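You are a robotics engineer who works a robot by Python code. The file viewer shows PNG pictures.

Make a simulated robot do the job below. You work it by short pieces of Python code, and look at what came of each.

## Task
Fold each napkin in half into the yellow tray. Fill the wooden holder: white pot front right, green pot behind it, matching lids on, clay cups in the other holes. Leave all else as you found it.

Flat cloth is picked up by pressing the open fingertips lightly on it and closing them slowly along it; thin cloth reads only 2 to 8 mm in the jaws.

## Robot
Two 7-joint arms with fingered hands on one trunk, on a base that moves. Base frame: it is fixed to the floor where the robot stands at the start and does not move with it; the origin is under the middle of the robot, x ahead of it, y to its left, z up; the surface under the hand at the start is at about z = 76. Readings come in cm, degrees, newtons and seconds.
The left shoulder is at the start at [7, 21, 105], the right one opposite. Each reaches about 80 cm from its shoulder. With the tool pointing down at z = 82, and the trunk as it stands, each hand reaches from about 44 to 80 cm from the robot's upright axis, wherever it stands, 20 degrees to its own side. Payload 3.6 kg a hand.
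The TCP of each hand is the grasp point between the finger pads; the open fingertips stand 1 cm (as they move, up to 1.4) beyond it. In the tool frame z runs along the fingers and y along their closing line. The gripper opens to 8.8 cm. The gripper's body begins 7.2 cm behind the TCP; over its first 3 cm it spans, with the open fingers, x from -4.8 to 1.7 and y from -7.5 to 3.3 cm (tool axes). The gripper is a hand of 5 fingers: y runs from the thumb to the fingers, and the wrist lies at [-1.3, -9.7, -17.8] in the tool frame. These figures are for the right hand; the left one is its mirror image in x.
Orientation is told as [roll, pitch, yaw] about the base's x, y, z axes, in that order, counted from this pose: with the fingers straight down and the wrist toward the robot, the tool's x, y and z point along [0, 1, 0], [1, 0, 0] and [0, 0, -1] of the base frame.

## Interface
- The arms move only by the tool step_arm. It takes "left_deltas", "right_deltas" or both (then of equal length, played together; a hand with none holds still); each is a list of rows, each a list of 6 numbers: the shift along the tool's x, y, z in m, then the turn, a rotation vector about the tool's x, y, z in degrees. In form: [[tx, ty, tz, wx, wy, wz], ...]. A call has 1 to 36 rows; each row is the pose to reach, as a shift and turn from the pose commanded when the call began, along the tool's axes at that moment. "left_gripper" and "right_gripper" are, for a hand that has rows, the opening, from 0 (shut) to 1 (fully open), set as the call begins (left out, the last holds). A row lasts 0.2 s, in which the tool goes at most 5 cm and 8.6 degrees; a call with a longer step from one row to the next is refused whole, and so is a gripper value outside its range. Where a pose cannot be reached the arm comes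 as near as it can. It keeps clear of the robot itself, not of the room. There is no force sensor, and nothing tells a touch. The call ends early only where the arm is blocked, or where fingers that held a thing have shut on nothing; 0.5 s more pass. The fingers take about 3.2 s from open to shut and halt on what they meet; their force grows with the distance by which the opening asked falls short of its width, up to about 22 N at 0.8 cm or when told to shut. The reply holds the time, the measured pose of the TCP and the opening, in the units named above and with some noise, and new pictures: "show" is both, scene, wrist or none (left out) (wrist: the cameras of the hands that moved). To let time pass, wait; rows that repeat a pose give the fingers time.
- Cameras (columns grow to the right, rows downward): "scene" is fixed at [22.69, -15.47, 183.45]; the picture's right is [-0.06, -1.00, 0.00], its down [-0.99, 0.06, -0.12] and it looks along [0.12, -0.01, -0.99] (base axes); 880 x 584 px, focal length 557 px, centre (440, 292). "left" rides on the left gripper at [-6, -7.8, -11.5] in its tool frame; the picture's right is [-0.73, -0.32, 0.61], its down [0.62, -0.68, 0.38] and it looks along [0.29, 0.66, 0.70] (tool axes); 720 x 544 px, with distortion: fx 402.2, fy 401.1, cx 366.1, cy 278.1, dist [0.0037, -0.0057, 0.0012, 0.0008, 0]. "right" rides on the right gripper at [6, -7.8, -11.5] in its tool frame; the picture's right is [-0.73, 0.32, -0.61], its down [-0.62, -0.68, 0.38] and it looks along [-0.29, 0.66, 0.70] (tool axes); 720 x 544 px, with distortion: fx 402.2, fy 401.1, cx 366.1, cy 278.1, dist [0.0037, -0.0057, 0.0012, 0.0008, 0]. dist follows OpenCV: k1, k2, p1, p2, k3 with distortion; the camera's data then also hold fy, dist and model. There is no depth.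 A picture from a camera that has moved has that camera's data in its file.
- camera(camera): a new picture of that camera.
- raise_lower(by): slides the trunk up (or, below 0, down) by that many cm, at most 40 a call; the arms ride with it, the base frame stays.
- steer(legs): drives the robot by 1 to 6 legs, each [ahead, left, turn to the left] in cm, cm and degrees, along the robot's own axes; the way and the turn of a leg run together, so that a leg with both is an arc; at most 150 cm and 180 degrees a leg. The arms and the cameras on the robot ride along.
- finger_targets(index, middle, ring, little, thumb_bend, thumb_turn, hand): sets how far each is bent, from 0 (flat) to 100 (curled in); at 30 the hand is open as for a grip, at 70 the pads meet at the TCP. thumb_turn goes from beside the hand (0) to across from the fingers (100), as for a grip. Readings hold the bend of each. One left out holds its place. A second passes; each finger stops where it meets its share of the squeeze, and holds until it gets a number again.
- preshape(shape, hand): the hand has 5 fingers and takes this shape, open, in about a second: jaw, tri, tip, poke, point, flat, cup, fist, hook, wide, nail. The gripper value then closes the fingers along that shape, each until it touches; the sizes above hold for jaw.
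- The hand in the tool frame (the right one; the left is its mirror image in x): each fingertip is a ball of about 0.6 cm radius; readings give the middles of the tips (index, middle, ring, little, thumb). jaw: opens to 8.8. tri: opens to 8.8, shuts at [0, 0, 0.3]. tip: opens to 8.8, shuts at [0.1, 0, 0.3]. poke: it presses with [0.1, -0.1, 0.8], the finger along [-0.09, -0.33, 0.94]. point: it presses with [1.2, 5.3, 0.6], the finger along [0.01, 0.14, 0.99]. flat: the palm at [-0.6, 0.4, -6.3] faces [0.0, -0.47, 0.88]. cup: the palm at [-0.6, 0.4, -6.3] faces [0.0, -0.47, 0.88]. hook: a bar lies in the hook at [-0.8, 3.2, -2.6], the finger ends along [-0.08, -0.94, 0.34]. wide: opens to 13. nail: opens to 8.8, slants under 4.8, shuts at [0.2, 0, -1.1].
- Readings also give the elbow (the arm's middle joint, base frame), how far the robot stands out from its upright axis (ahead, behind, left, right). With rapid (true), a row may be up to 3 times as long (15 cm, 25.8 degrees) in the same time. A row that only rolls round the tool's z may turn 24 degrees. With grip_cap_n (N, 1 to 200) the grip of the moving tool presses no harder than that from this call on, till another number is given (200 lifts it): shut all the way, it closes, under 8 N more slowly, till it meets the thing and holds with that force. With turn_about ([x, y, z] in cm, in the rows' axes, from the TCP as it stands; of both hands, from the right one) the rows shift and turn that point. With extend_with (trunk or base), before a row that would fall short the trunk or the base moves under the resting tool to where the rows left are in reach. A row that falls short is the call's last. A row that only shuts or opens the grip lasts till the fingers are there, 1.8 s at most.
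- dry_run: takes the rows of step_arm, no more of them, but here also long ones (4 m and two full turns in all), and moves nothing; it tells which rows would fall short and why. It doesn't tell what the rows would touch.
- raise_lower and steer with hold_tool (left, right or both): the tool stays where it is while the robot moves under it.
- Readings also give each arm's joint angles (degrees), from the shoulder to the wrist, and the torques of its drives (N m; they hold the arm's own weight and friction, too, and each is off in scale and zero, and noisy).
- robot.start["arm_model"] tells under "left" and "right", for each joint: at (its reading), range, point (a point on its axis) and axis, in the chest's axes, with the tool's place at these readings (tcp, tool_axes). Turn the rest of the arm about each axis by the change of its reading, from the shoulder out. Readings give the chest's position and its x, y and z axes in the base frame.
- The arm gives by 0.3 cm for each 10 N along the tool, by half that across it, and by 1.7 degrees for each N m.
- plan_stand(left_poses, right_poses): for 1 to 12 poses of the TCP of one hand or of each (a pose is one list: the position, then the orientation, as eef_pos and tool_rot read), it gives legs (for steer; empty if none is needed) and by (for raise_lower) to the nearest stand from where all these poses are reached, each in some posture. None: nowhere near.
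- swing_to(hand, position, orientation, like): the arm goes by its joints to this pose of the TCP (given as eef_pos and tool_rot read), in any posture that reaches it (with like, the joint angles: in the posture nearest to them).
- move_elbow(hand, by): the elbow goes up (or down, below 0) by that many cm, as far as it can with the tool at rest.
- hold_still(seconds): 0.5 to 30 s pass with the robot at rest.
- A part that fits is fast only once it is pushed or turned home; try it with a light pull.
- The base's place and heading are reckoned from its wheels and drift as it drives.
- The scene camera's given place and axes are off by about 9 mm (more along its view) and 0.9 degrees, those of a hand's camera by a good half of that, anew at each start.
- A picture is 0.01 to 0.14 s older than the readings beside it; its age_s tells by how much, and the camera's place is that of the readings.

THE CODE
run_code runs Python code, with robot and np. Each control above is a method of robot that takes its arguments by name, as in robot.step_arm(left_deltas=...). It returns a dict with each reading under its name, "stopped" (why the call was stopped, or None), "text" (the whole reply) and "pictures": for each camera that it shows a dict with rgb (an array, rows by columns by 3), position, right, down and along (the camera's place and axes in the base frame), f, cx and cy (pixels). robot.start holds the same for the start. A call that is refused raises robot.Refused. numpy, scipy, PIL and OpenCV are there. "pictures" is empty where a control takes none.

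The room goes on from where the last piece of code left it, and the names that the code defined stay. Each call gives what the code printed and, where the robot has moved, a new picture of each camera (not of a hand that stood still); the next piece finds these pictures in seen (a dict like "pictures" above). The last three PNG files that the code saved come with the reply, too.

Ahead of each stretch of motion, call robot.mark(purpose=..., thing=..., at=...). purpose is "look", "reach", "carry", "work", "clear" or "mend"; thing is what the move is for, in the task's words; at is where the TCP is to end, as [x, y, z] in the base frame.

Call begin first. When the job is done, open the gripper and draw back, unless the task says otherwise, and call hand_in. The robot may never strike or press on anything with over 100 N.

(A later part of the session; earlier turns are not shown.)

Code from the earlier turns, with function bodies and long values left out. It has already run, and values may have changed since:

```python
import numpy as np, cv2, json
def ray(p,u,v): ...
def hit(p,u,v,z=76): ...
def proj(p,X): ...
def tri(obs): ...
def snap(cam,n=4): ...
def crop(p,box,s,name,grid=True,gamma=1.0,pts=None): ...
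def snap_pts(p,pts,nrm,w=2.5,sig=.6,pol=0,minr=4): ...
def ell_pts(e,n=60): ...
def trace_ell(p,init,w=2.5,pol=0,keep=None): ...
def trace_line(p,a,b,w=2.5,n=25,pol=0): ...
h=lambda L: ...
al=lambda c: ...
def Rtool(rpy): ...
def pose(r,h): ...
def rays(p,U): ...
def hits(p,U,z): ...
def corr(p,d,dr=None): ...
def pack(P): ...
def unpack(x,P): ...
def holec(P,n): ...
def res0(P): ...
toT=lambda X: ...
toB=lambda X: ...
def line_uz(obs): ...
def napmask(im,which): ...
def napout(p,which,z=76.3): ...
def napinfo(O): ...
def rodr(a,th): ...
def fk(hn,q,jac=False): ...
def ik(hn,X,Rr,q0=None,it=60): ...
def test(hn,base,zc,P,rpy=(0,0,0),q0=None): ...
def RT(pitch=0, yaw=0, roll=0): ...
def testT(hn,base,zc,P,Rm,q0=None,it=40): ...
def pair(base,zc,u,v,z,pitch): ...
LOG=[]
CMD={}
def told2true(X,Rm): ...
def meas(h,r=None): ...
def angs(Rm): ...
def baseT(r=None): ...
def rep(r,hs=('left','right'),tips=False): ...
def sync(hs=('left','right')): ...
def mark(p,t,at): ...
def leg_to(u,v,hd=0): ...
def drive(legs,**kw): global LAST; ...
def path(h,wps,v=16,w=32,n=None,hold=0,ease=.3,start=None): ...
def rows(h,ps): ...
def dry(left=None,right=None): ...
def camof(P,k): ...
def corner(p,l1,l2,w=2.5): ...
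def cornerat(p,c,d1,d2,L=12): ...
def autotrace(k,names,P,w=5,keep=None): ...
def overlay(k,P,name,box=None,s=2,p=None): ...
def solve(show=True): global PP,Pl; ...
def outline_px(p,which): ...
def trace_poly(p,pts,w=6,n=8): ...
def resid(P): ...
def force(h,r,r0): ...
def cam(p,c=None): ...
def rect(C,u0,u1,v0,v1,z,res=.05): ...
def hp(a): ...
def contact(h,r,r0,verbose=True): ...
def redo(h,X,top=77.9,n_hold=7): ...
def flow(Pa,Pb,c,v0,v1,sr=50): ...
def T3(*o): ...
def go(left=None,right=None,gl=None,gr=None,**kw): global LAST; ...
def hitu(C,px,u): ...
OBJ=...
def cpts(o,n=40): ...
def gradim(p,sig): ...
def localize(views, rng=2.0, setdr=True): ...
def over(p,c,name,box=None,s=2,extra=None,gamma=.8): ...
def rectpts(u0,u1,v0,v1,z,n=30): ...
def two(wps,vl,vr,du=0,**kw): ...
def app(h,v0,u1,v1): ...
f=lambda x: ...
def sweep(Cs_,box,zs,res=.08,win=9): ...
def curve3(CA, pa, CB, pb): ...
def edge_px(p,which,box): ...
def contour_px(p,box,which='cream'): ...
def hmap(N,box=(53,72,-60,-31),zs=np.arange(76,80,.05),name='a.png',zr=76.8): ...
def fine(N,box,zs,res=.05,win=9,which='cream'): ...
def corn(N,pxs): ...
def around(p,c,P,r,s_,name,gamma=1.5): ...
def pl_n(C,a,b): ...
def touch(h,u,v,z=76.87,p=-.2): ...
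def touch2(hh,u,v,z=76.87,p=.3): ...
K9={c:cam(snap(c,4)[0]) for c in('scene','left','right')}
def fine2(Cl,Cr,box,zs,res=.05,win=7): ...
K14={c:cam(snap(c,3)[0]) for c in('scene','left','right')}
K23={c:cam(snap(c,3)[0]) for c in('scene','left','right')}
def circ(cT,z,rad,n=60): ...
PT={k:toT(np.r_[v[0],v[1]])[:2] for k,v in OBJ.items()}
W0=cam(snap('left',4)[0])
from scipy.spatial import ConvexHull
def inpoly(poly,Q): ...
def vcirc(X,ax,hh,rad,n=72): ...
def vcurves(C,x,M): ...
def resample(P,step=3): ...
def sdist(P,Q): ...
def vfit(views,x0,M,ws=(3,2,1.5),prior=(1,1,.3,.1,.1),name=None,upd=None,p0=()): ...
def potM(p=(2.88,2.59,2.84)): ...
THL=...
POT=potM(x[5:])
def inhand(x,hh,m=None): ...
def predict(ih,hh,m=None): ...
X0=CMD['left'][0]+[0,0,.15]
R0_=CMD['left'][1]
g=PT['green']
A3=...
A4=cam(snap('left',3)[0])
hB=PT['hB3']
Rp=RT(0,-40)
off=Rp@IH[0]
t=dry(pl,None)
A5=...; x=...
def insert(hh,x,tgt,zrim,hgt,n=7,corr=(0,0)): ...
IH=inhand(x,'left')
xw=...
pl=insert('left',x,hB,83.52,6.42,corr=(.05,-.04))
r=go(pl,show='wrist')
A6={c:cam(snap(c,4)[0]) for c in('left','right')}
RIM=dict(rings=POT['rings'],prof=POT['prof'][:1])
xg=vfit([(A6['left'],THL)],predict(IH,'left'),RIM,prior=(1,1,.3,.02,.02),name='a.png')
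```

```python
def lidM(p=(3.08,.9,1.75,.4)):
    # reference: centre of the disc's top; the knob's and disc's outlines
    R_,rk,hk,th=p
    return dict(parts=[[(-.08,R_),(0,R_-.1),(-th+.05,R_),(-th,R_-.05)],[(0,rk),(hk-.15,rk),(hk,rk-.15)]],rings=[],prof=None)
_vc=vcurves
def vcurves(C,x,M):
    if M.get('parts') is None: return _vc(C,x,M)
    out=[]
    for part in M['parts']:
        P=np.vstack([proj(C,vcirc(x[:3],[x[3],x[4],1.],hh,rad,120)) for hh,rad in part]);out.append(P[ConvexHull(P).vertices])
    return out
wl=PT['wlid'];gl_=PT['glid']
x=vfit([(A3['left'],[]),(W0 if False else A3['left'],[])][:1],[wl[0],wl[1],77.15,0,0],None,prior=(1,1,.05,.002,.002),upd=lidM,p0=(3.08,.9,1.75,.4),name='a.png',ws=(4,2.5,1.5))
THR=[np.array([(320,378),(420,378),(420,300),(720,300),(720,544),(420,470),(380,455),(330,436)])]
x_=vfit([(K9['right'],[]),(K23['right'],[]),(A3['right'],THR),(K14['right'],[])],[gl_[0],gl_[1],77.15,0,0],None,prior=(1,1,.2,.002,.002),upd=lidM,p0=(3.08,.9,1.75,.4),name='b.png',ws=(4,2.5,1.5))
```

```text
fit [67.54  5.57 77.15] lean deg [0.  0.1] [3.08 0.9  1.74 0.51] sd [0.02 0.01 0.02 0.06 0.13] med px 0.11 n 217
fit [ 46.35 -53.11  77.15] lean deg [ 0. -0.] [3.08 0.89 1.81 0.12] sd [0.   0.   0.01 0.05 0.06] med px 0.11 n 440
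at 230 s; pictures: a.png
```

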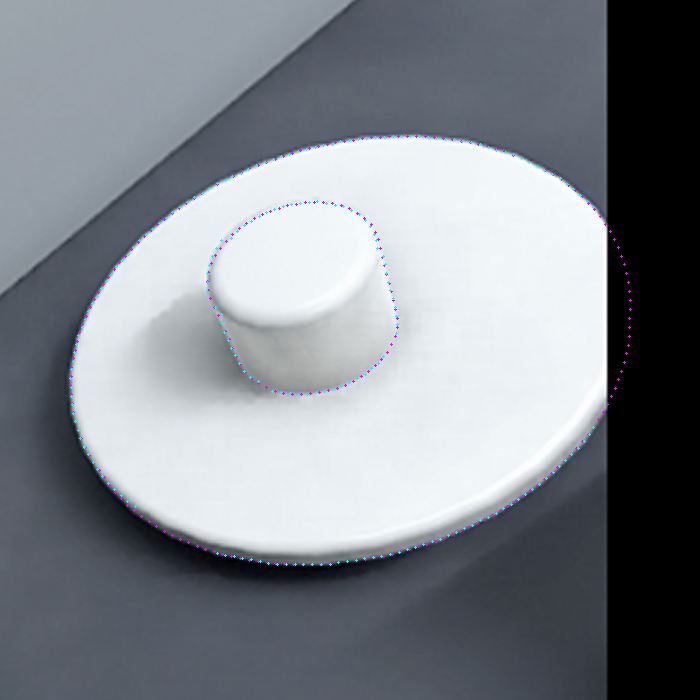

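```python
LID=lidM((3.08,.9,1.77,.5));wl=x[:2].copy();gl_=x_[:2].copy()
X0=CMD['left'][0]+[0,0,.05];R0_=CMD['left'][1]
mark('clear','green pot',(X0[0],X0[1],86))
r=go([(X0,R0_)]*3+path('left',[((X0[0],X0[1],84.8),R0_),((X0[0]+.3,X0[1]+1,86.4),R0_)],n=4,start=(X0,R0_)),gl=.8)
A7={c:cam(snap(c,4)[0]) for c in('left','right')}
pl=path('left',[((62,-10,86.8),RT(0,-22)),((66.6,3.6,85),RT(0,-2)),((wl[0],wl[1]-.03,81.5),RT(0,0)),((wl[0]-.05,wl[1]-.03,78.4),RT(0,0))],n=18,ease=.3)
t=dry(pl,None);print(t[:200])
if t.startswith('every'):
    mark('reach','white lid',(wl[0],wl[1],78.4))
    r=go(pl,gl=.42,show='both');rep(r,hs=('left',),tips=True)
    A8={c:cam(snap(c,4)[0]) for c in('left','right','scene')}
    THK=[np.array([(0,150),(260,170),(365,250),(385,300),(372,325),(335,338),(335,372),(400,368),(416,390),(414,416),(350,446),(300,446),(0,544)])]
    x=vfit([(A8['left'],THK)],[wl[0],wl[1],77.15,0,0],LID,name='a.png')
```

```text
every row is in reach
left fingertips at the last pose, as now bent (base frame): [[70.8, -9.0, 78.0], [71.1, -7.5, 78.1], [66.7, -5.3, 83.1], [66.8, -4.4, 83.6], [62.8, -6.7, 78.1]]
t 236.9 stopped None base [-8.28 -9.11 -5.99] chest z 105.26
  left [67.58  5.53 78.47] p/y/r [-0.1   0.11  0.2 ] w 3.55 q [91.0, 23.0, -115.0, 48.0, 82.0, -42.0, 42.0] tq [18.1, 0.02, 4.19, -1.64, -0.25, 0.38, 0.08]
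     off cmd [ 0.09 -0.01  0.07]
     tips [[-0.71, 2.39, 0.33], [0.67, 2.44, 0.32], [2.12, -0.61, -4.61], [3.09, -0.8, -5.24], [0.03, -2.49, 0.2]] [53.0, 53.0, 95.0, 96.0, 54.0, 100.0]
  !! ["left joints allow a turn about the tool's z of: [30.0, -40.0]"]
fit [67.55  5.59 77.15] lean deg [ 0.2 -0.4] [] sd [0.01 0.01 0.02 0.26 0.31] med px 0.19 n 131
at 237 s; pictures: scene, left, a.png
```

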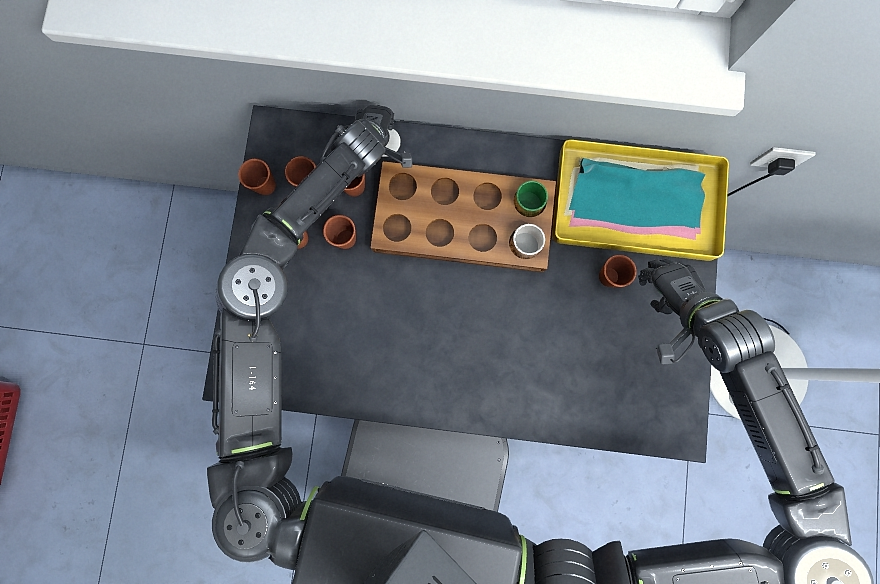

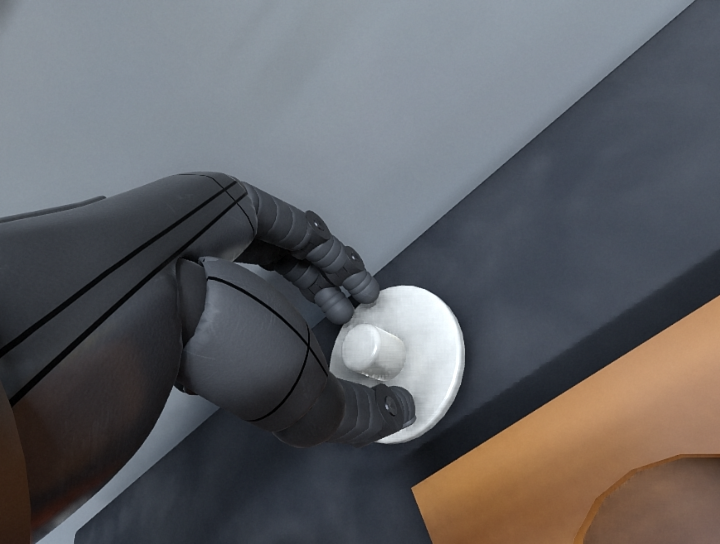

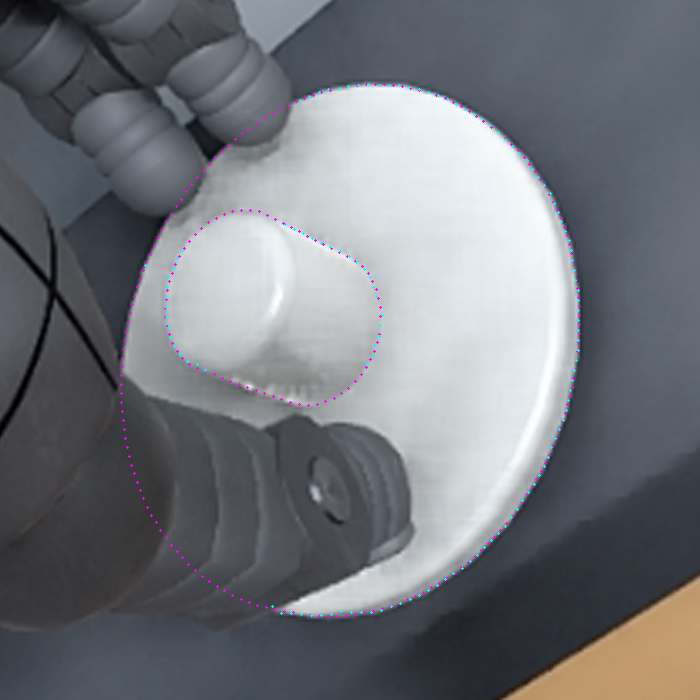

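```python
r=go([CMD['left']]*2,gl=0,grip_cap_n=10);rep(r,hs=('left',),tips=True)
THK=[np.array([(0,150),(260,170),(365,250),(392,305),(392,345),(412,360),(412,405),(380,430),(300,446),(0,544)])]
A9=cam(snap('left',3)[0]);x=vfit([(A9,THK)],x[:5],LID,name='b.png');IH=inhand(x,'left');print(IH)
Rp=RT(0,-30);off=Rp@IH[0];tw=xw[:2]
pl=path('left',[((67.3,5.3,81.5),RT(0,0)),((64.5,1,85.8),RT(0,-5)),((56,-12,87.6),RT(0,-20)),((tw[0]+.6,tw[1]+1.8,87.6),RT(0,-29)),((tw[0]-off[0],tw[1]-off[1]+.1,85.7-off[2]),Rp)],n=21,ease=.3)
t=dry(pl,None);print(t[:200],pl[-1][0])
if t.startswith('every') and .5<r['left_grip_width']<2.2:
    mark('carry','white lid',(tw[0],tw[1],85.4))
    r=go(pl,show='both');rep(r,hs=('left',),tips=True)
    A10={c:cam(snap(c,4)[0]) for c in('left','right')}
    x=vfit([(A10['left'],THK)],predict(IH,'left'),LID,name='a.png');print('pot',tw,'pred',predict(IH,'left'))
    pts=np.vstack([proj(A10['left'],circ(tw,83.6,rr)) for rr in(2.89,2.59)]+[proj(A10['left'],cpts(OBJ[n],60)) for n in('hF3','hF2')]);crop(A10['left'],(280,240,560,544),3,'c.png',pts=pts,gamma=1)
```

```text
t 239.2 stopped None base [-8.28 -9.11 -5.99] chest z 105.26
  left [67.58  5.53 78.44] p/y/r [-0.1   0.11  0.2 ] w 1.22 q [91.0, 23.0, -115.0, 48.0, 82.0, -42.0, 42.0] tq [18.94, 0.54, 4.42, -1.4, -0.2, 0.35, 0.05]
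     off cmd [ 0.09 -0.01  0.04]
     tips [[-0.76, 0.87, 0.33], [0.68, 1.03, 0.37], [2.13, -0.61, -5.16], [2.94, -0.71, -5.68], [0.02, -1.5, 0.21]] [69.0, 67.0, 99.0, 100.0, 62.0, 100.0]
  !! ["left joints allow a turn about the tool's z of: [30.0, -40.0]"]
fit [67.54  5.62 77.19] lean deg [ 0.8 -0.2] [] sd [0.01 0.01 0.02 0.31 0.46] med px 0.1 n 103
(array([ 0.09, -0.05,  1.25]), array([ 0.  ,  0.01, -1.  ]))
every row is in reach
left fingertips at the last pose, as now bent (base frame): [[44.0, -34.7, 86.6], [45.1, -33.8, 86.6], [44.8, -31.7, 92.1], [45.3, -30.9, 92.6], [42.7, -32.7, 86.7]] [ 49.61 -24.43  86.95]
t 243.9 stopped None base [-8.28 -9.11 -5.99] chest z 105.23
  left [ 49.62 -24.5   86.99] p/y/r [  0.1  -29.99   0.2 ] w 1.12 q [105.0, 5.0, -112.0, 80.0, 76.0, -50.0, 61.0] tq [16.21, 1.42, 5.86, -1.7, -0.4, 0.27, 0.09]
     off cmd [ 0.01 -0.07  0.04]
     tips [[-0.69, 0.73, 0.28], [0.79, 0.99, 0.34], [2.07, -0.44, -5.5], [3.11, -0.52, -5.92], [-0.04, -1.4, 0.17]] [70.0, 67.0, 100.0, 100.0, 62.0, 100.0]
  !! ["left joints allow a turn about the tool's z of: [80.0, -60.0]"]
fit [ 49.73 -24.38  85.76] lean deg [ 0.6 -1.1] [] sd [0.01 0.   0.02 0.42 0.35] med px 0.1 n 102
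pot [ 49.62 -24.43] pred [ 49.63 -24.39  85.74   0.01  -0.01]
at 244 s; pictures: scene, left, b.png, a.png, c.png
```

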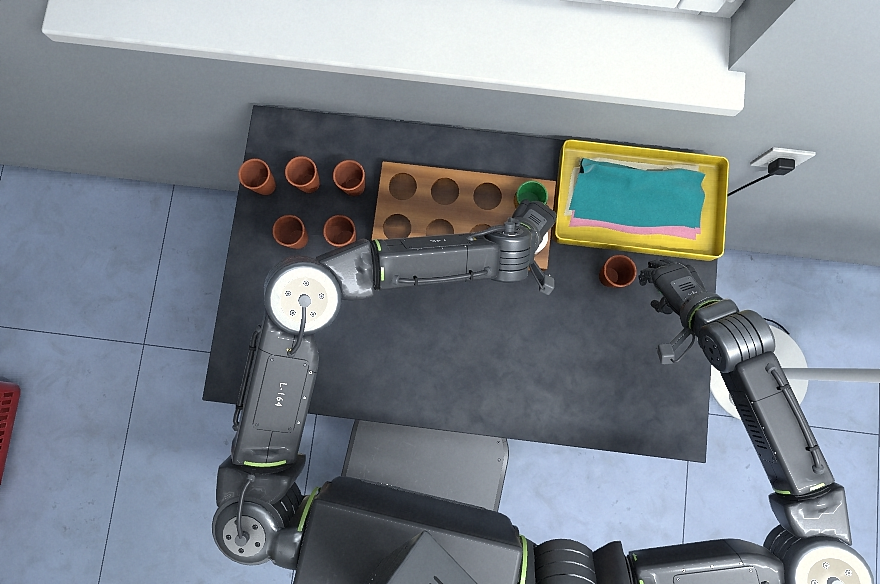

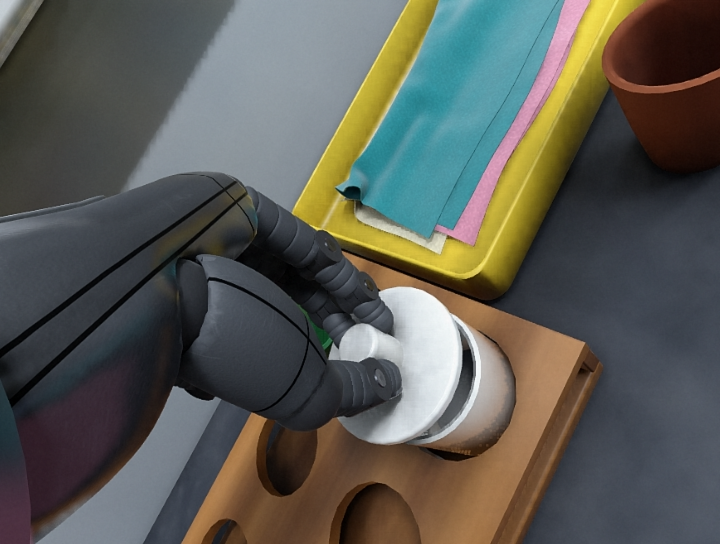

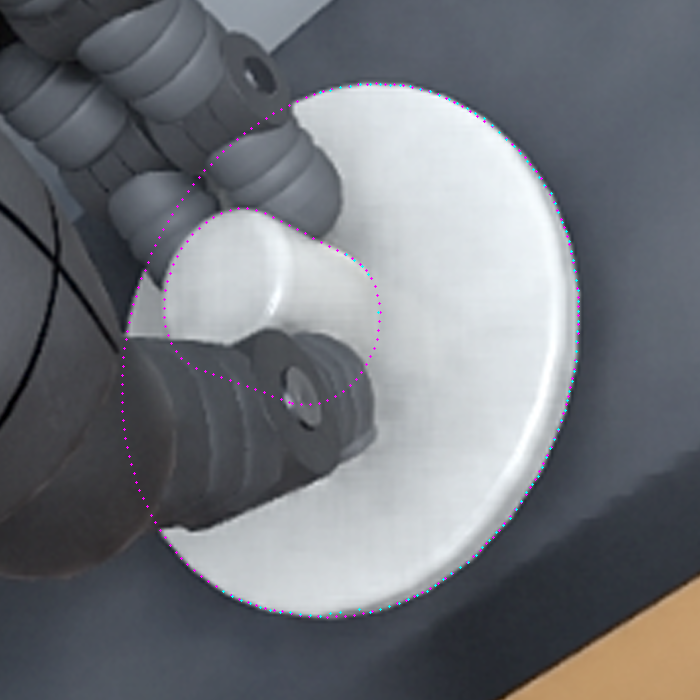

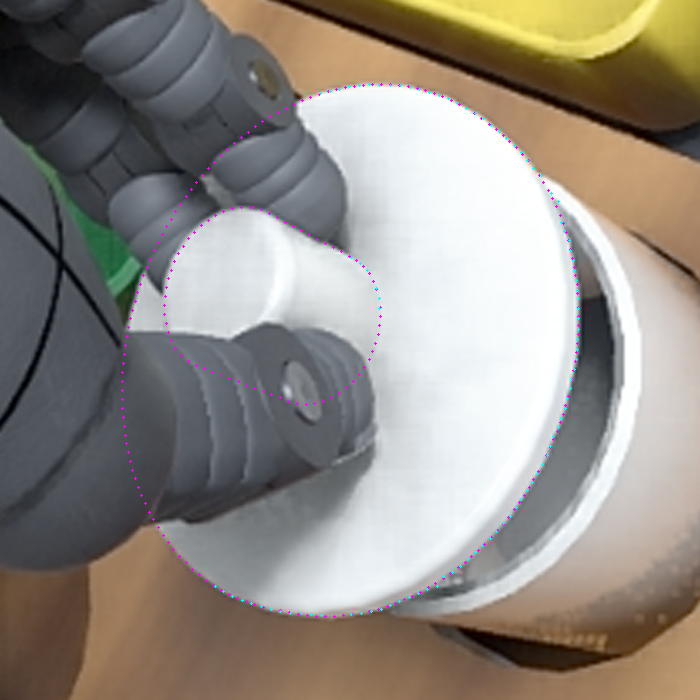

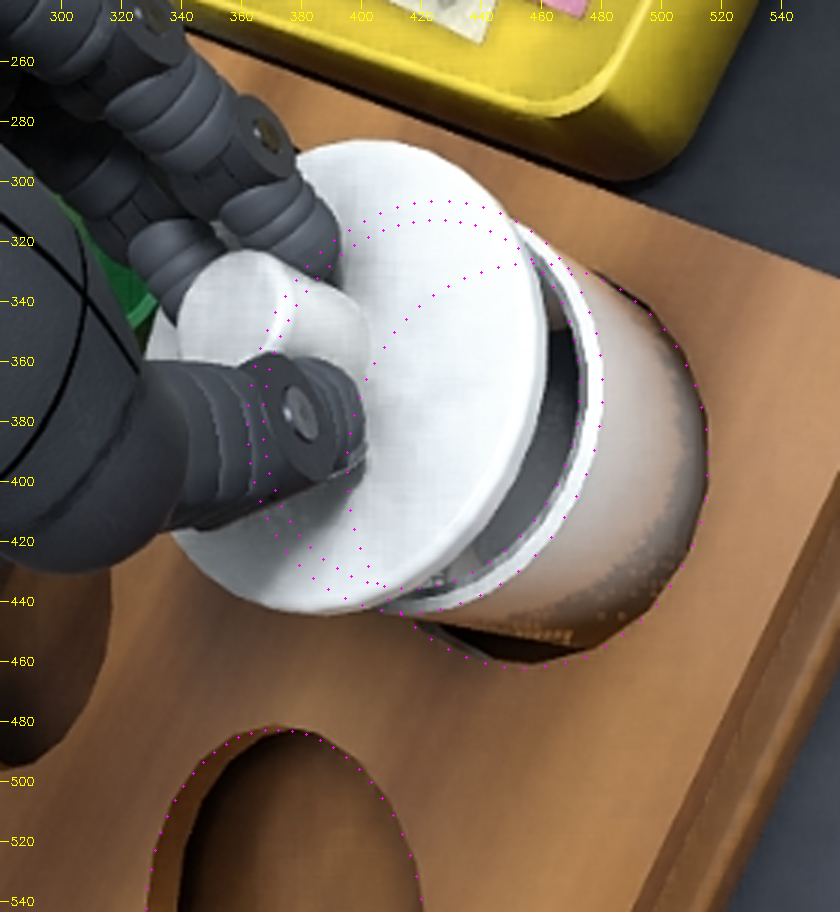

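```python
def lidmask(C,x,pad=4):
    P=vcurves(C,x,LID)[0];c=P.mean(0);D=P-c;return P+D/np.linalg.norm(D,axis=1)[:,None]*pad
xp=vfit([(A10['left'],THK+[lidmask(A10['left'],x)])],[tw[0],tw[1],83.6,0,0],RIM,prior=(1,1,.01,.002,.002),name='b.png',ws=(2,1.5))
IH=inhand(x,'left')
X,Rm=meas('left');d=np.r_[xp[:2]-(x[:2]-x[3:5]*1.0),84.1-.12-x[2]];Rc=CMD['left'][1];P=np.r_[CMD['left'][0][:2],X[2]]+d;print(d,P)
pl=path('left',[((P[0],P[1],CMD['left'][0][2]-.4),Rc),(P,Rc)],n=7)
r=go(pl,show='wrist');rep(r,hs=('left',),tips=True)
A11={c:cam(snap(c,4)[0]) for c in('left','right')}
x2=vfit([(A11['left'],THK)],predict(IH,'left'),LID,name='a.png');print('pred',predict(IH,'left'))
crop(A11['right'],(110,0,300,140),5,'c.png')
```

```text
fit [ 49.61 -24.42  83.6 ] lean deg [ 0. -0.] [] sd [0.   0.   0.01 0.06 0.06] med px 0.11 n 95
[-0.11 -0.06 -1.78] [ 49.5  -24.49  85.21]
t 245.5 stopped None base [-8.28 -9.11 -5.99] chest z 105.23
  left [ 49.47 -24.54  85.24] p/y/r [  0.1  -29.99   0.2 ] w 1.04 q [104.0, 5.0, -112.0, 80.0, 73.0, -50.0, 63.0] tq [16.03, 1.61, 5.64, -1.18, -0.38, 0.25, 0.08]
     off cmd [-0.03 -0.06  0.03]
     tips [[-0.69, 0.73, 0.28], [0.79, 0.99, 0.34], [2.07, -0.44, -5.5], [3.11, -0.52, -5.92], [0.14, -1.46, 0.15]] [70.0, 67.0, 100.0, 100.0, 63.0, 100.0]
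  !! ["left joints allow a turn about the tool's z of: [80.0, -70.0]"]
fit [ 49.58 -24.4   83.96] lean deg [1.5 0.8] [] sd [0.01 0.   0.02 0.47 0.43] med px 0.13 n 81
pred [ 49.58 -24.43  84.01   0.01  -0.02]
at 246 s; pictures: scene, left, b.png, a.png, c.png
```

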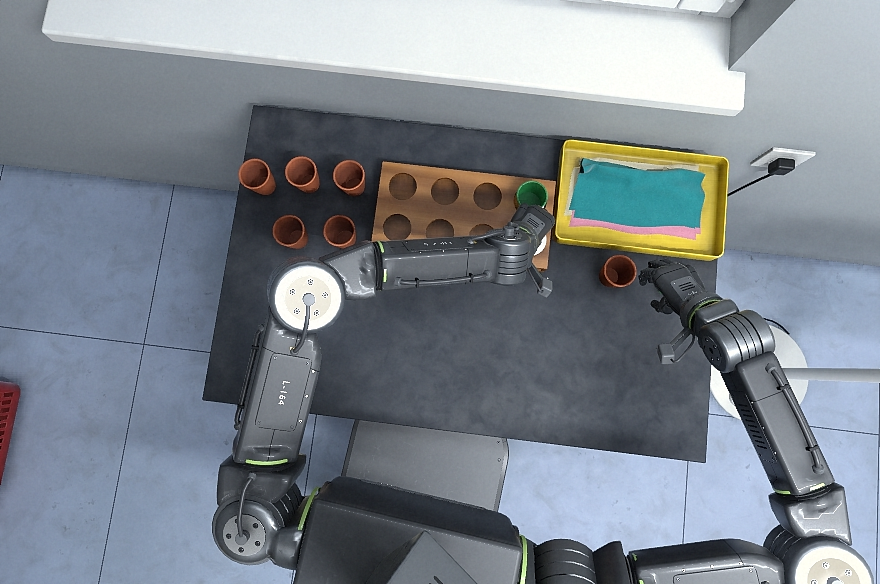

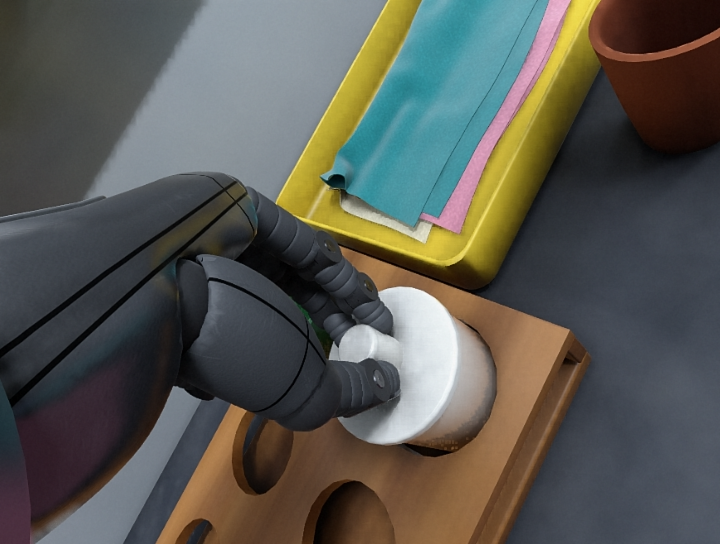

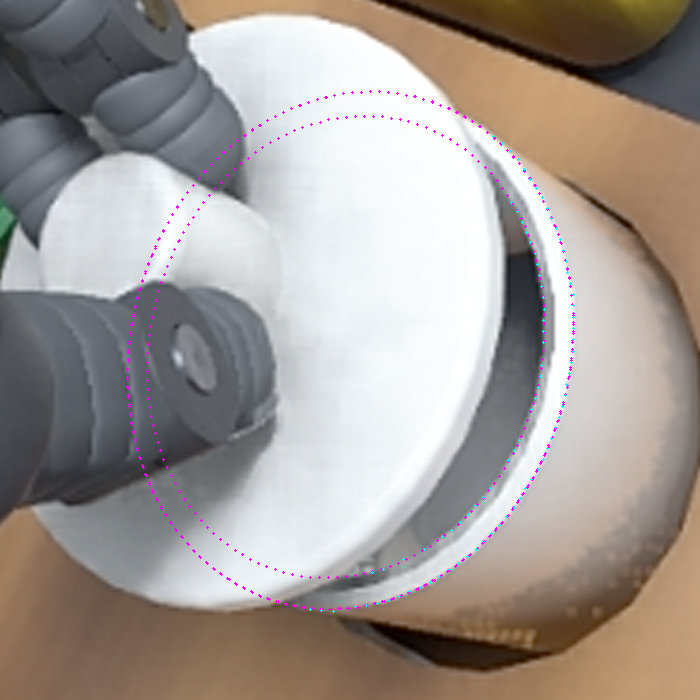

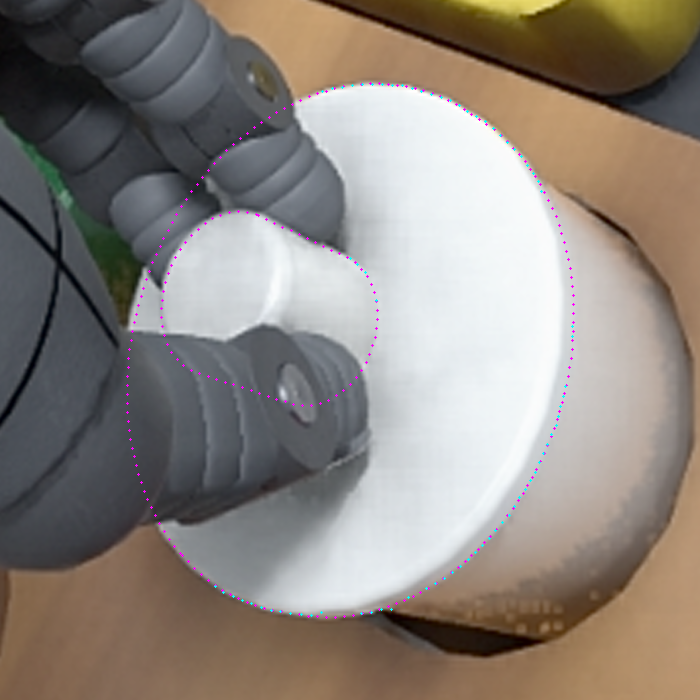

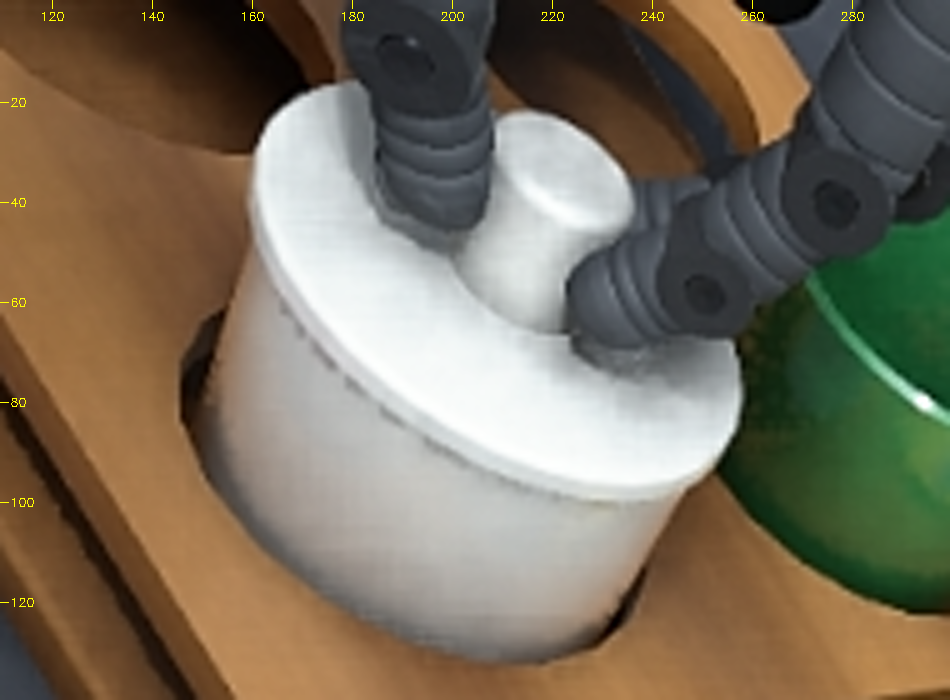

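```python
mark('work','white lid',(tw[0],tw[1],84.95))
P=CMD['left'][0]+[0,0,-.3]
r=go(path('left',[(P,CMD['left'][1])],n=2),show='wrist');rep(r,hs=('left',),tips=True)
A12={c:cam(snap(c,4)[0]) for c in('left','right')}
FR=[np.array([(178,0),(212,0),(212,52),(182,52)]),np.array([(220,75),(220,50),(236,30),(290,0),(300,40),(262,70)])]
for A in(A11,A12): vfit([(A['right'],FR)],[49.6,-24.42,84.0,0,0],LID,name='a.png',prior=(1,1,1,.03,.03));vfit([(A['left'],THK)],[49.6,-24.42,84.0,0,0],LID,prior=(1,1,1,.01,.01))
```

```text
t 246.2 stopped None base [-8.28 -9.11 -5.99] chest z 105.24
  left [ 49.47 -24.56  85.18] p/y/r [  0.2  -29.99   0.2 ] w 1.03 q [103.0, 5.0, -112.0, 80.0, 73.0, -49.0, 63.0] tq [13.37, 0.77, 4.2, -0.58, -0.15, 0.01, 0.05]
     off cmd [-0.03 -0.08  0.27]
     tips [[-0.69, 0.73, 0.28], [0.79, 0.99, 0.34], [2.07, -0.44, -5.5], [3.11, -0.52, -5.92], [0.14, -1.46, 0.15]] [70.0, 67.0, 100.0, 100.0, 63.0, 100.0]
  !! ["left joints allow a turn about the tool's z of: [80.0, -70.0]"]
fit [ 49.57 -24.31  83.97] lean deg [0.6 0.5] [] sd [0.04 0.04 0.04 0.36 0.3 ] med px 0.11 n 82
fit [ 49.58 -24.4   83.97] lean deg [1.3 0.5] [] sd [0.01 0.   0.02 0.48 0.44] med px 0.11 n 80
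fit [ 49.55 -24.33  83.98] lean deg [0.6 0.7] [] sd [0.04 0.04 0.04 0.36 0.31] med px 0.1 n 80
fit [ 49.59 -24.38  83.98] lean deg [0.7 0.2] [] sd [0.01 0.   0.02 0.52 0.44] med px 0.14 n 82
at 246 s; pictures: scene, a.png
```

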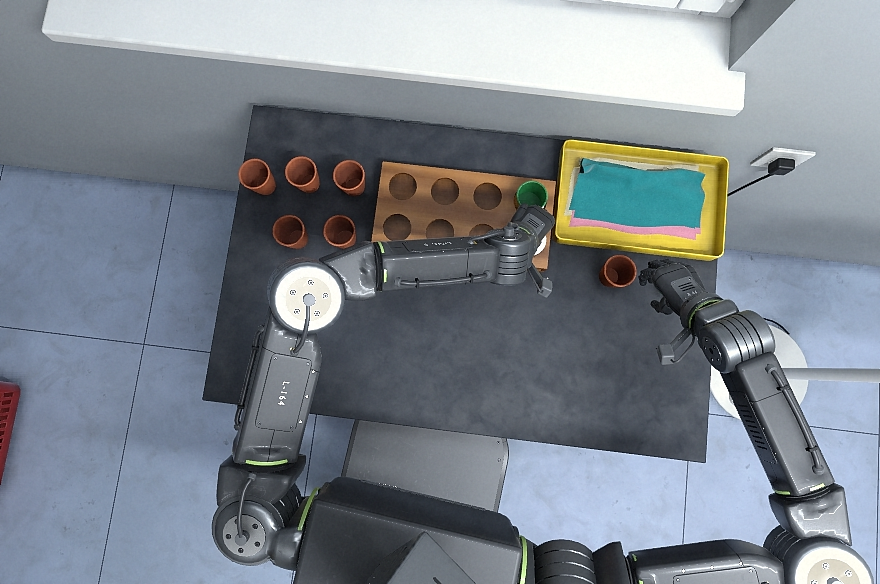

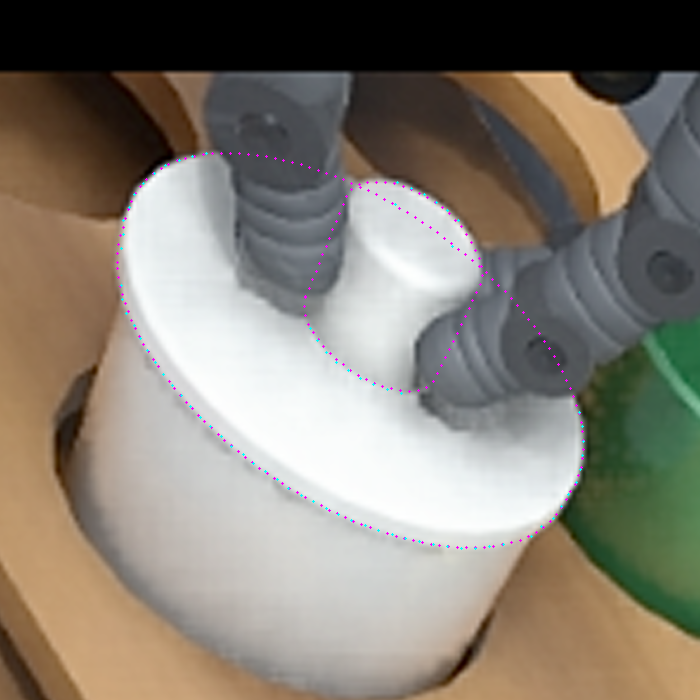

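```python
X0=CMD['left'][0]+[0,0,.35];R0_=CMD['left'][1];c=PT['c2']
pl=[(X0,R0_)]*2+path('left',[((X0[0],X0[1],87.2),R0_),((51,-19,89),RT(0,-27)),((55.5,1,88.8),RT(0,-15)),((c[0]-.4,c[1]-1.2,87.3),RT(0,-10)),((c[0],c[1],85),RT(0,-10)),((c[0]-.05,c[1],82.0),RT(0,-10))],n=21,ease=.25,start=(X0,R0_))
pr=[CMD['right']]*5+path('right',[((45.3,-51.8,86),RT(0,33)),((gl_[0],gl_[1],82),RT(0,35)),((gl_[0],gl_[1],78.4),RT(0,35))],n=18,ease=.35)
t=dry(pl,pr);print(t[:200])
if t.startswith('every'):
    mark('reach','green lid',(gl_[0],gl_[1],78.4))
    LAST=robot.preshape(shape='tri',hand='right');LOG.append(LAST)
    r=go(pl,pr,gl=.88,gr=.38,show='both');rep(r,tips=True)
    A13={c_:cam(snap(c_,4)[0]) for c_ in('left','right','scene')}
    mir=lambda polys:[np.c_[733-p[:,0],p[:,1]] for p in polys]
    THKo=[np.array([(0,150),(260,170),(365,250),(388,300),(374,328),(335,338),(335,368),(400,364),(416,390),(414,416),(350,446),(300,446),(0,544)])]
    x=vfit([(A13['right'],mir(THKo))],[gl_[0],gl_[1],77.15,0,0],LID,name='a.png')
    def cupM(p=(2.97,2.6,2.0)): return dict(rings=[(0,p[0]),(0,p[1])],prof=[(0,p[0]),(-.2,p[0]),(-7.0,p[2]+.03),(-7.22,p[2]-.15)])
    xc=vfit([(A13['left'],THL)],[c[0],c[1],83.17,0,0],None,prior=(1,1,.02,.002,.002),upd=cupM,p0=(2.95,2.6,2.0),name='b.png')
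```

```text
every row is in reach
left fingertips at the last pose, as now bent (base frame): [[58.6, -1.8, 81.7], [59.4, -0.5, 81.7], [58.5, 1.2, 87.5], [58.8, 2.2, 87.9], [56.9, -0.3, 81.8]]
right fingertips at
t 252.4 stopped None base [-8.28 -9.11 -5.99] chest z 105.19
  left [57.73 10.44 82.1 ] p/y/r [ -0.1  -10.19   0.3 ] w 7.81 q [104.0, 48.0, -121.0, 88.0, 72.0, -41.0, 48.0] tq [14.78, -0.8, 6.06, -0.88, -0.22, 0.3, 0.07]
     off cmd [0.03 0.05 0.1 ]
     tips [[-0.68, 4.35, 0.35], [0.75, 4.33, 0.35], [2.1, -0.68, -4.64], [3.06, -0.67, -5.19], [0.05, -4.74, 0.19]] [35.0, 35.0, 95.0, 96.0, 34.0, 98.0]
  right [ 46.29 -53.19  78.39] p/y/r [ 0.1  35.01  0.1 ] w 3.21 q [96.0, 63.0, -116.0, 74.0, 127.0, -42.0, -48.0] tq [11.37, -0.76, 6.14, -0.66, 0.25, 0.37, 0.03]
     off cmd [-0.05 -0.08 -0.01]
     tips [[0.74, 2.27, 0.28], [-0.67, 2.33, 0.26], [-2.16, -0.56, -4.76], [-3.03, -0.73, -5.23], [-0.07, -2.34, 0.31]] [55.0, 54.0, 95.0, 96.0, 56.0, 100.0]
  !! ["left joints allow a turn about the tool's z of: [80.0, -90.0]", "right joints allow a turn about the tool's z of: [20.0, -40.0]"]
fit [ 46.32 -53.12  77.12] lean deg [-0.2  0.2] [] sd [0.01 0.   0.02 0.44 0.35] med px 0.17 n 123
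fit [57.77 10.38 83.17] lean deg [-0.  -0.1] [2.94 2.67 1.95] sd [0.01 0.01 0.01 0.05 0.09] med px 0.2 n 203
at 252 s; pictures: scene, right, left, a.png, b.png
```

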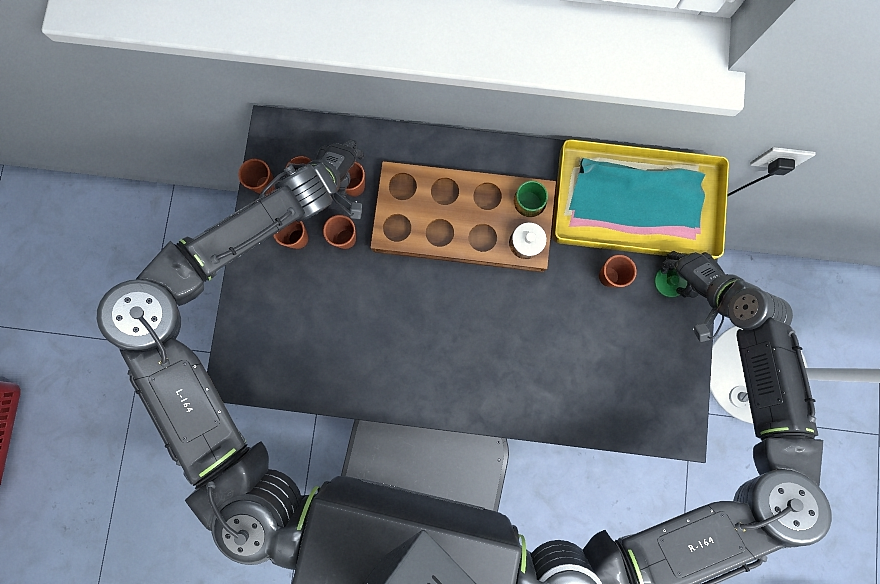

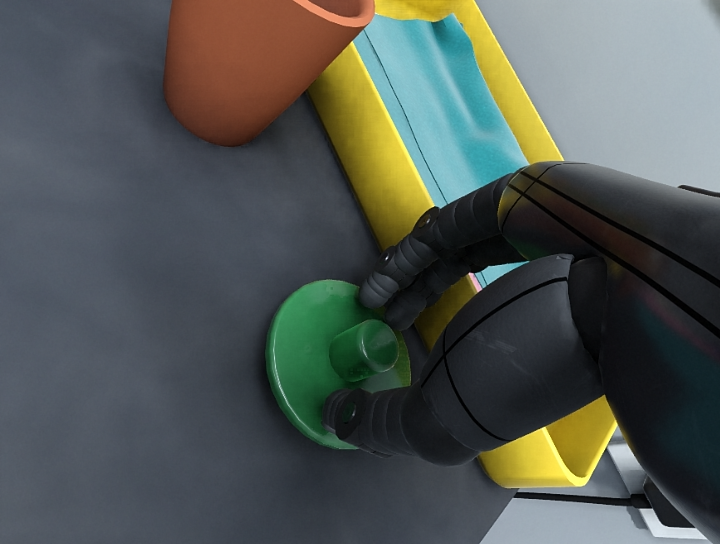

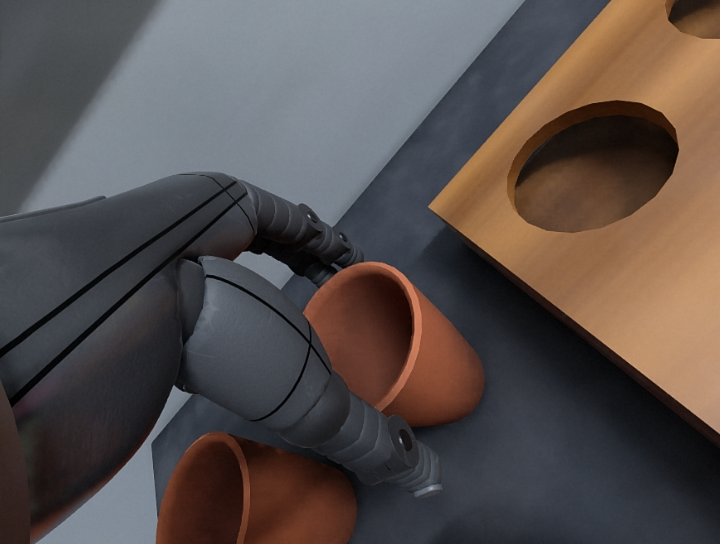

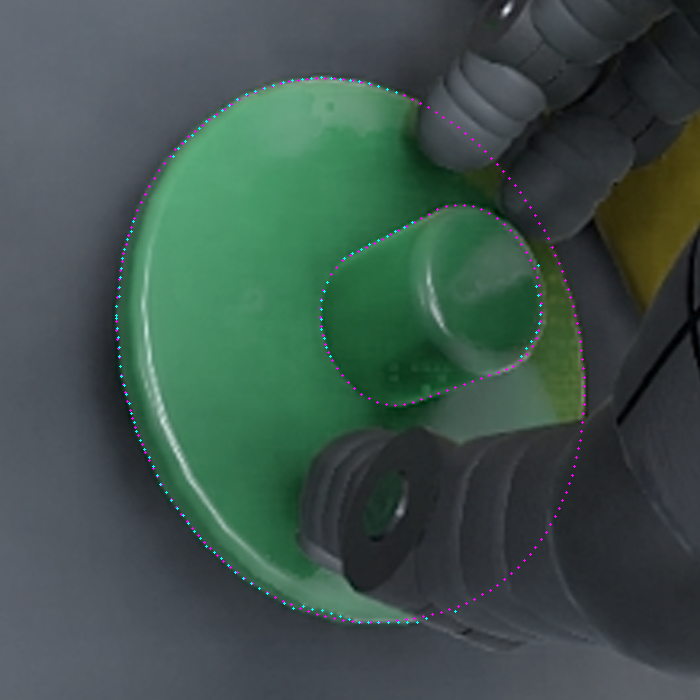

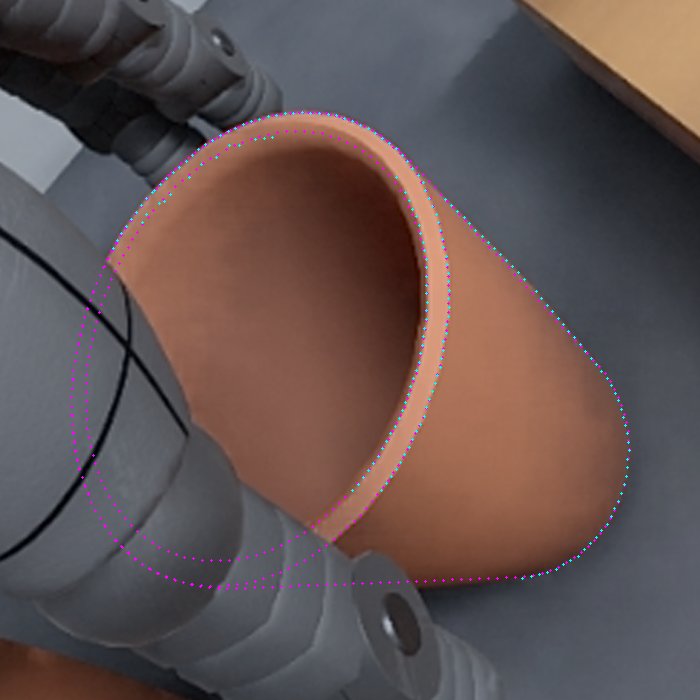

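```python
CUP=cupM(xc[5:]);CUP['rings']=CUP['rings'][:1]
r=go([CMD['left']]*2,[CMD['right']]*2,gl=0,gr=0,grip_cap_n=10);rep(r,tips=True)
A14={c_:cam(snap(c_,3)[0]) for c_ in('left','right')}
x=vfit([(A14['right'],mir(THK))],x[:5],LID);IHR=inhand(x,'right');print(IHR)
xc=vfit([(A14['left'],THL)],xc[:5],CUP,name='c.png');IHL=inhand(xc,'left');print(IHL)
Rp=RT(0,25);off=Rp@IHR[0];tg=xg[:2]
pr=path('right',[((46.5,-53,82),RT(0,35)),((49.5,-48,86.8),RT(0,33)),((55.5,-36,87.7),RT(0,28)),((tg[0]-.2,tg[1]-1.8,87.6),RT(0,25)),((tg[0]-off[0],tg[1]-off[1],85.7-off[2]),Rp)],n=20,ease=.3)
t=dry(None,pr);print(t[:200],pr[-1][0])
if t.startswith('every') and .5<r['right_grip_width']<2.2:
    mark('carry','green lid',(tg[0],tg[1],85.2))
    r=go(None,pr,show='both');rep(r,hs=('right',),tips=True)
    A15={c_:cam(snap(c_,4)[0]) for c_ in('right',)}
    x=vfit([(A15['right'],mir(THK))],predict(IHR,'right'),LID,name='a.png');print('pot',tg,'pred',predict(IHR,'right'))
    xp=vfit([(A15['right'],mir(THK)+[lidmask(A15['right'],x)])],[tg[0],tg[1],83.6,0,0],RIM,prior=(1,1,.01,.002,.002),name='b.png',ws=(3,2,1.5))
```

```text
t 255.5 stopped None base [-8.28 -9.11 -5.99] chest z 105.12
  left [57.75 10.33 82.02] p/y/r [ -0.1  -10.19   0.2 ] w 4.6 q [105.0, 47.0, -122.0, 88.0, 73.0, -40.0, 49.0] tq [15.09, -1.65, 6.38, -1.15, -0.25, 0.31, 0.07]
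     off cmd [ 0.05 -0.06  0.02]
     tips [[-0.67, 2.78, 0.28], [0.67, 2.91, 0.34], [2.21, -0.55, -5.4], [3.09, -0.54, -5.75], [-0.05, -3.23, 0.16]] [50.0, 49.0, 100.0, 100.0, 49.0, 100.0]
  right [ 46.3  -53.19  78.37] p/y/r [ 0.1  35.01  0.1 ] w 1.2 q [96.0, 63.0, -116.0, 74.0, 127.0, -42.0, -48.0] tq [12.03, -1.08, 6.44, -0.87, 0.28, 0.3, 0.02]
     off cmd [-0.04 -0.08 -0.03]
     tips [[0.68, 1.16, 0.22], [-0.86, 1.03, 0.28], [-2.04, -0.54, -5.52], [-3.14, -0.53, -5.91], [0.01, -1.23, 0.28]] [65.0, 67.0, 100.0, 100.0, 65.0, 100.0]
  !! ["left joints allow a turn about the tool's z of: [80.0, -90.0]", "right joints allow a turn about the tool's z of: [20.0, -40.0]"]
fit [ 46.39 -53.02  77.21] lean deg [1.2 0.2] [] sd [0.01 0.   0.02 0.42 0.3 ] med px 0.15 n 107
(array([0.09, 0.17, 1.16]), array([-0.01,  0.02, -1.  ]))
fit [57.77 10.36 83.22] lean deg [0.5 1.4] [] sd [0.01 0.   0.01 0.06 0.08] med px 0.19 n 150
(array([ 0.03,  0.01, -1.2 ]), array([ 0.03,  0.  , -1.  ]))
every row is in reach
right fingertips at the last pose, as now bent (base frame): [[52.8, -34.0, 86.6], [53.0, -35.5, 86.6], [51.9, -37.1, 92.4], [52.1, -38.1, 92.8], [50.7, -35.2, 86.7]] [ 57.76 -24.27  86.86]
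t 260.0 stopped None base [-8.28 -9.11 -5.99] chest z 105.28
  right [ 57.79 -24.33  86.83] p/y/r [ 0.1  25.11 -0.  ] w 1.18 q [109.0, 22.0, -126.0, 72.0, 108.0, -34.0, 15.0] tq [15.96, -0.82, 5.66, -3.1, -0.07, 0.64, 0.07]
     off cmd [ 0.03 -0.06 -0.03]
     tips [[0.8, 1.16, 0.31], [-0.86, 1.03, 0.28], [-2.13, -0.41, -5.5], [-3.13, -0.51, -6.0], [0.01, -1.23, 0.28]] [65.0, 67.0, 100.0, 100.0, 65.0, 100.0]
  !! ["right joints allow a turn about the tool's z of: [90.0, -50.0]"]
fit [ 57.89 -24.16  85.71] lean deg [2.4 0. ] [] sd [0.01 0.   0.03 0.5  0.39] med px 0.18 n 109
pot [ 57.88 -24.12] pred [ 57.91 -24.18  85.67   0.02   0.  ]
fit [ 57.82 -24.    83.6 ] lean deg [-0.  0.] [] sd [0.   0.   0.01 0.06 0.06] med px 0.09 n 98
at 260 s; pictures: scene, right, left, c.png, a.png, b.png
```

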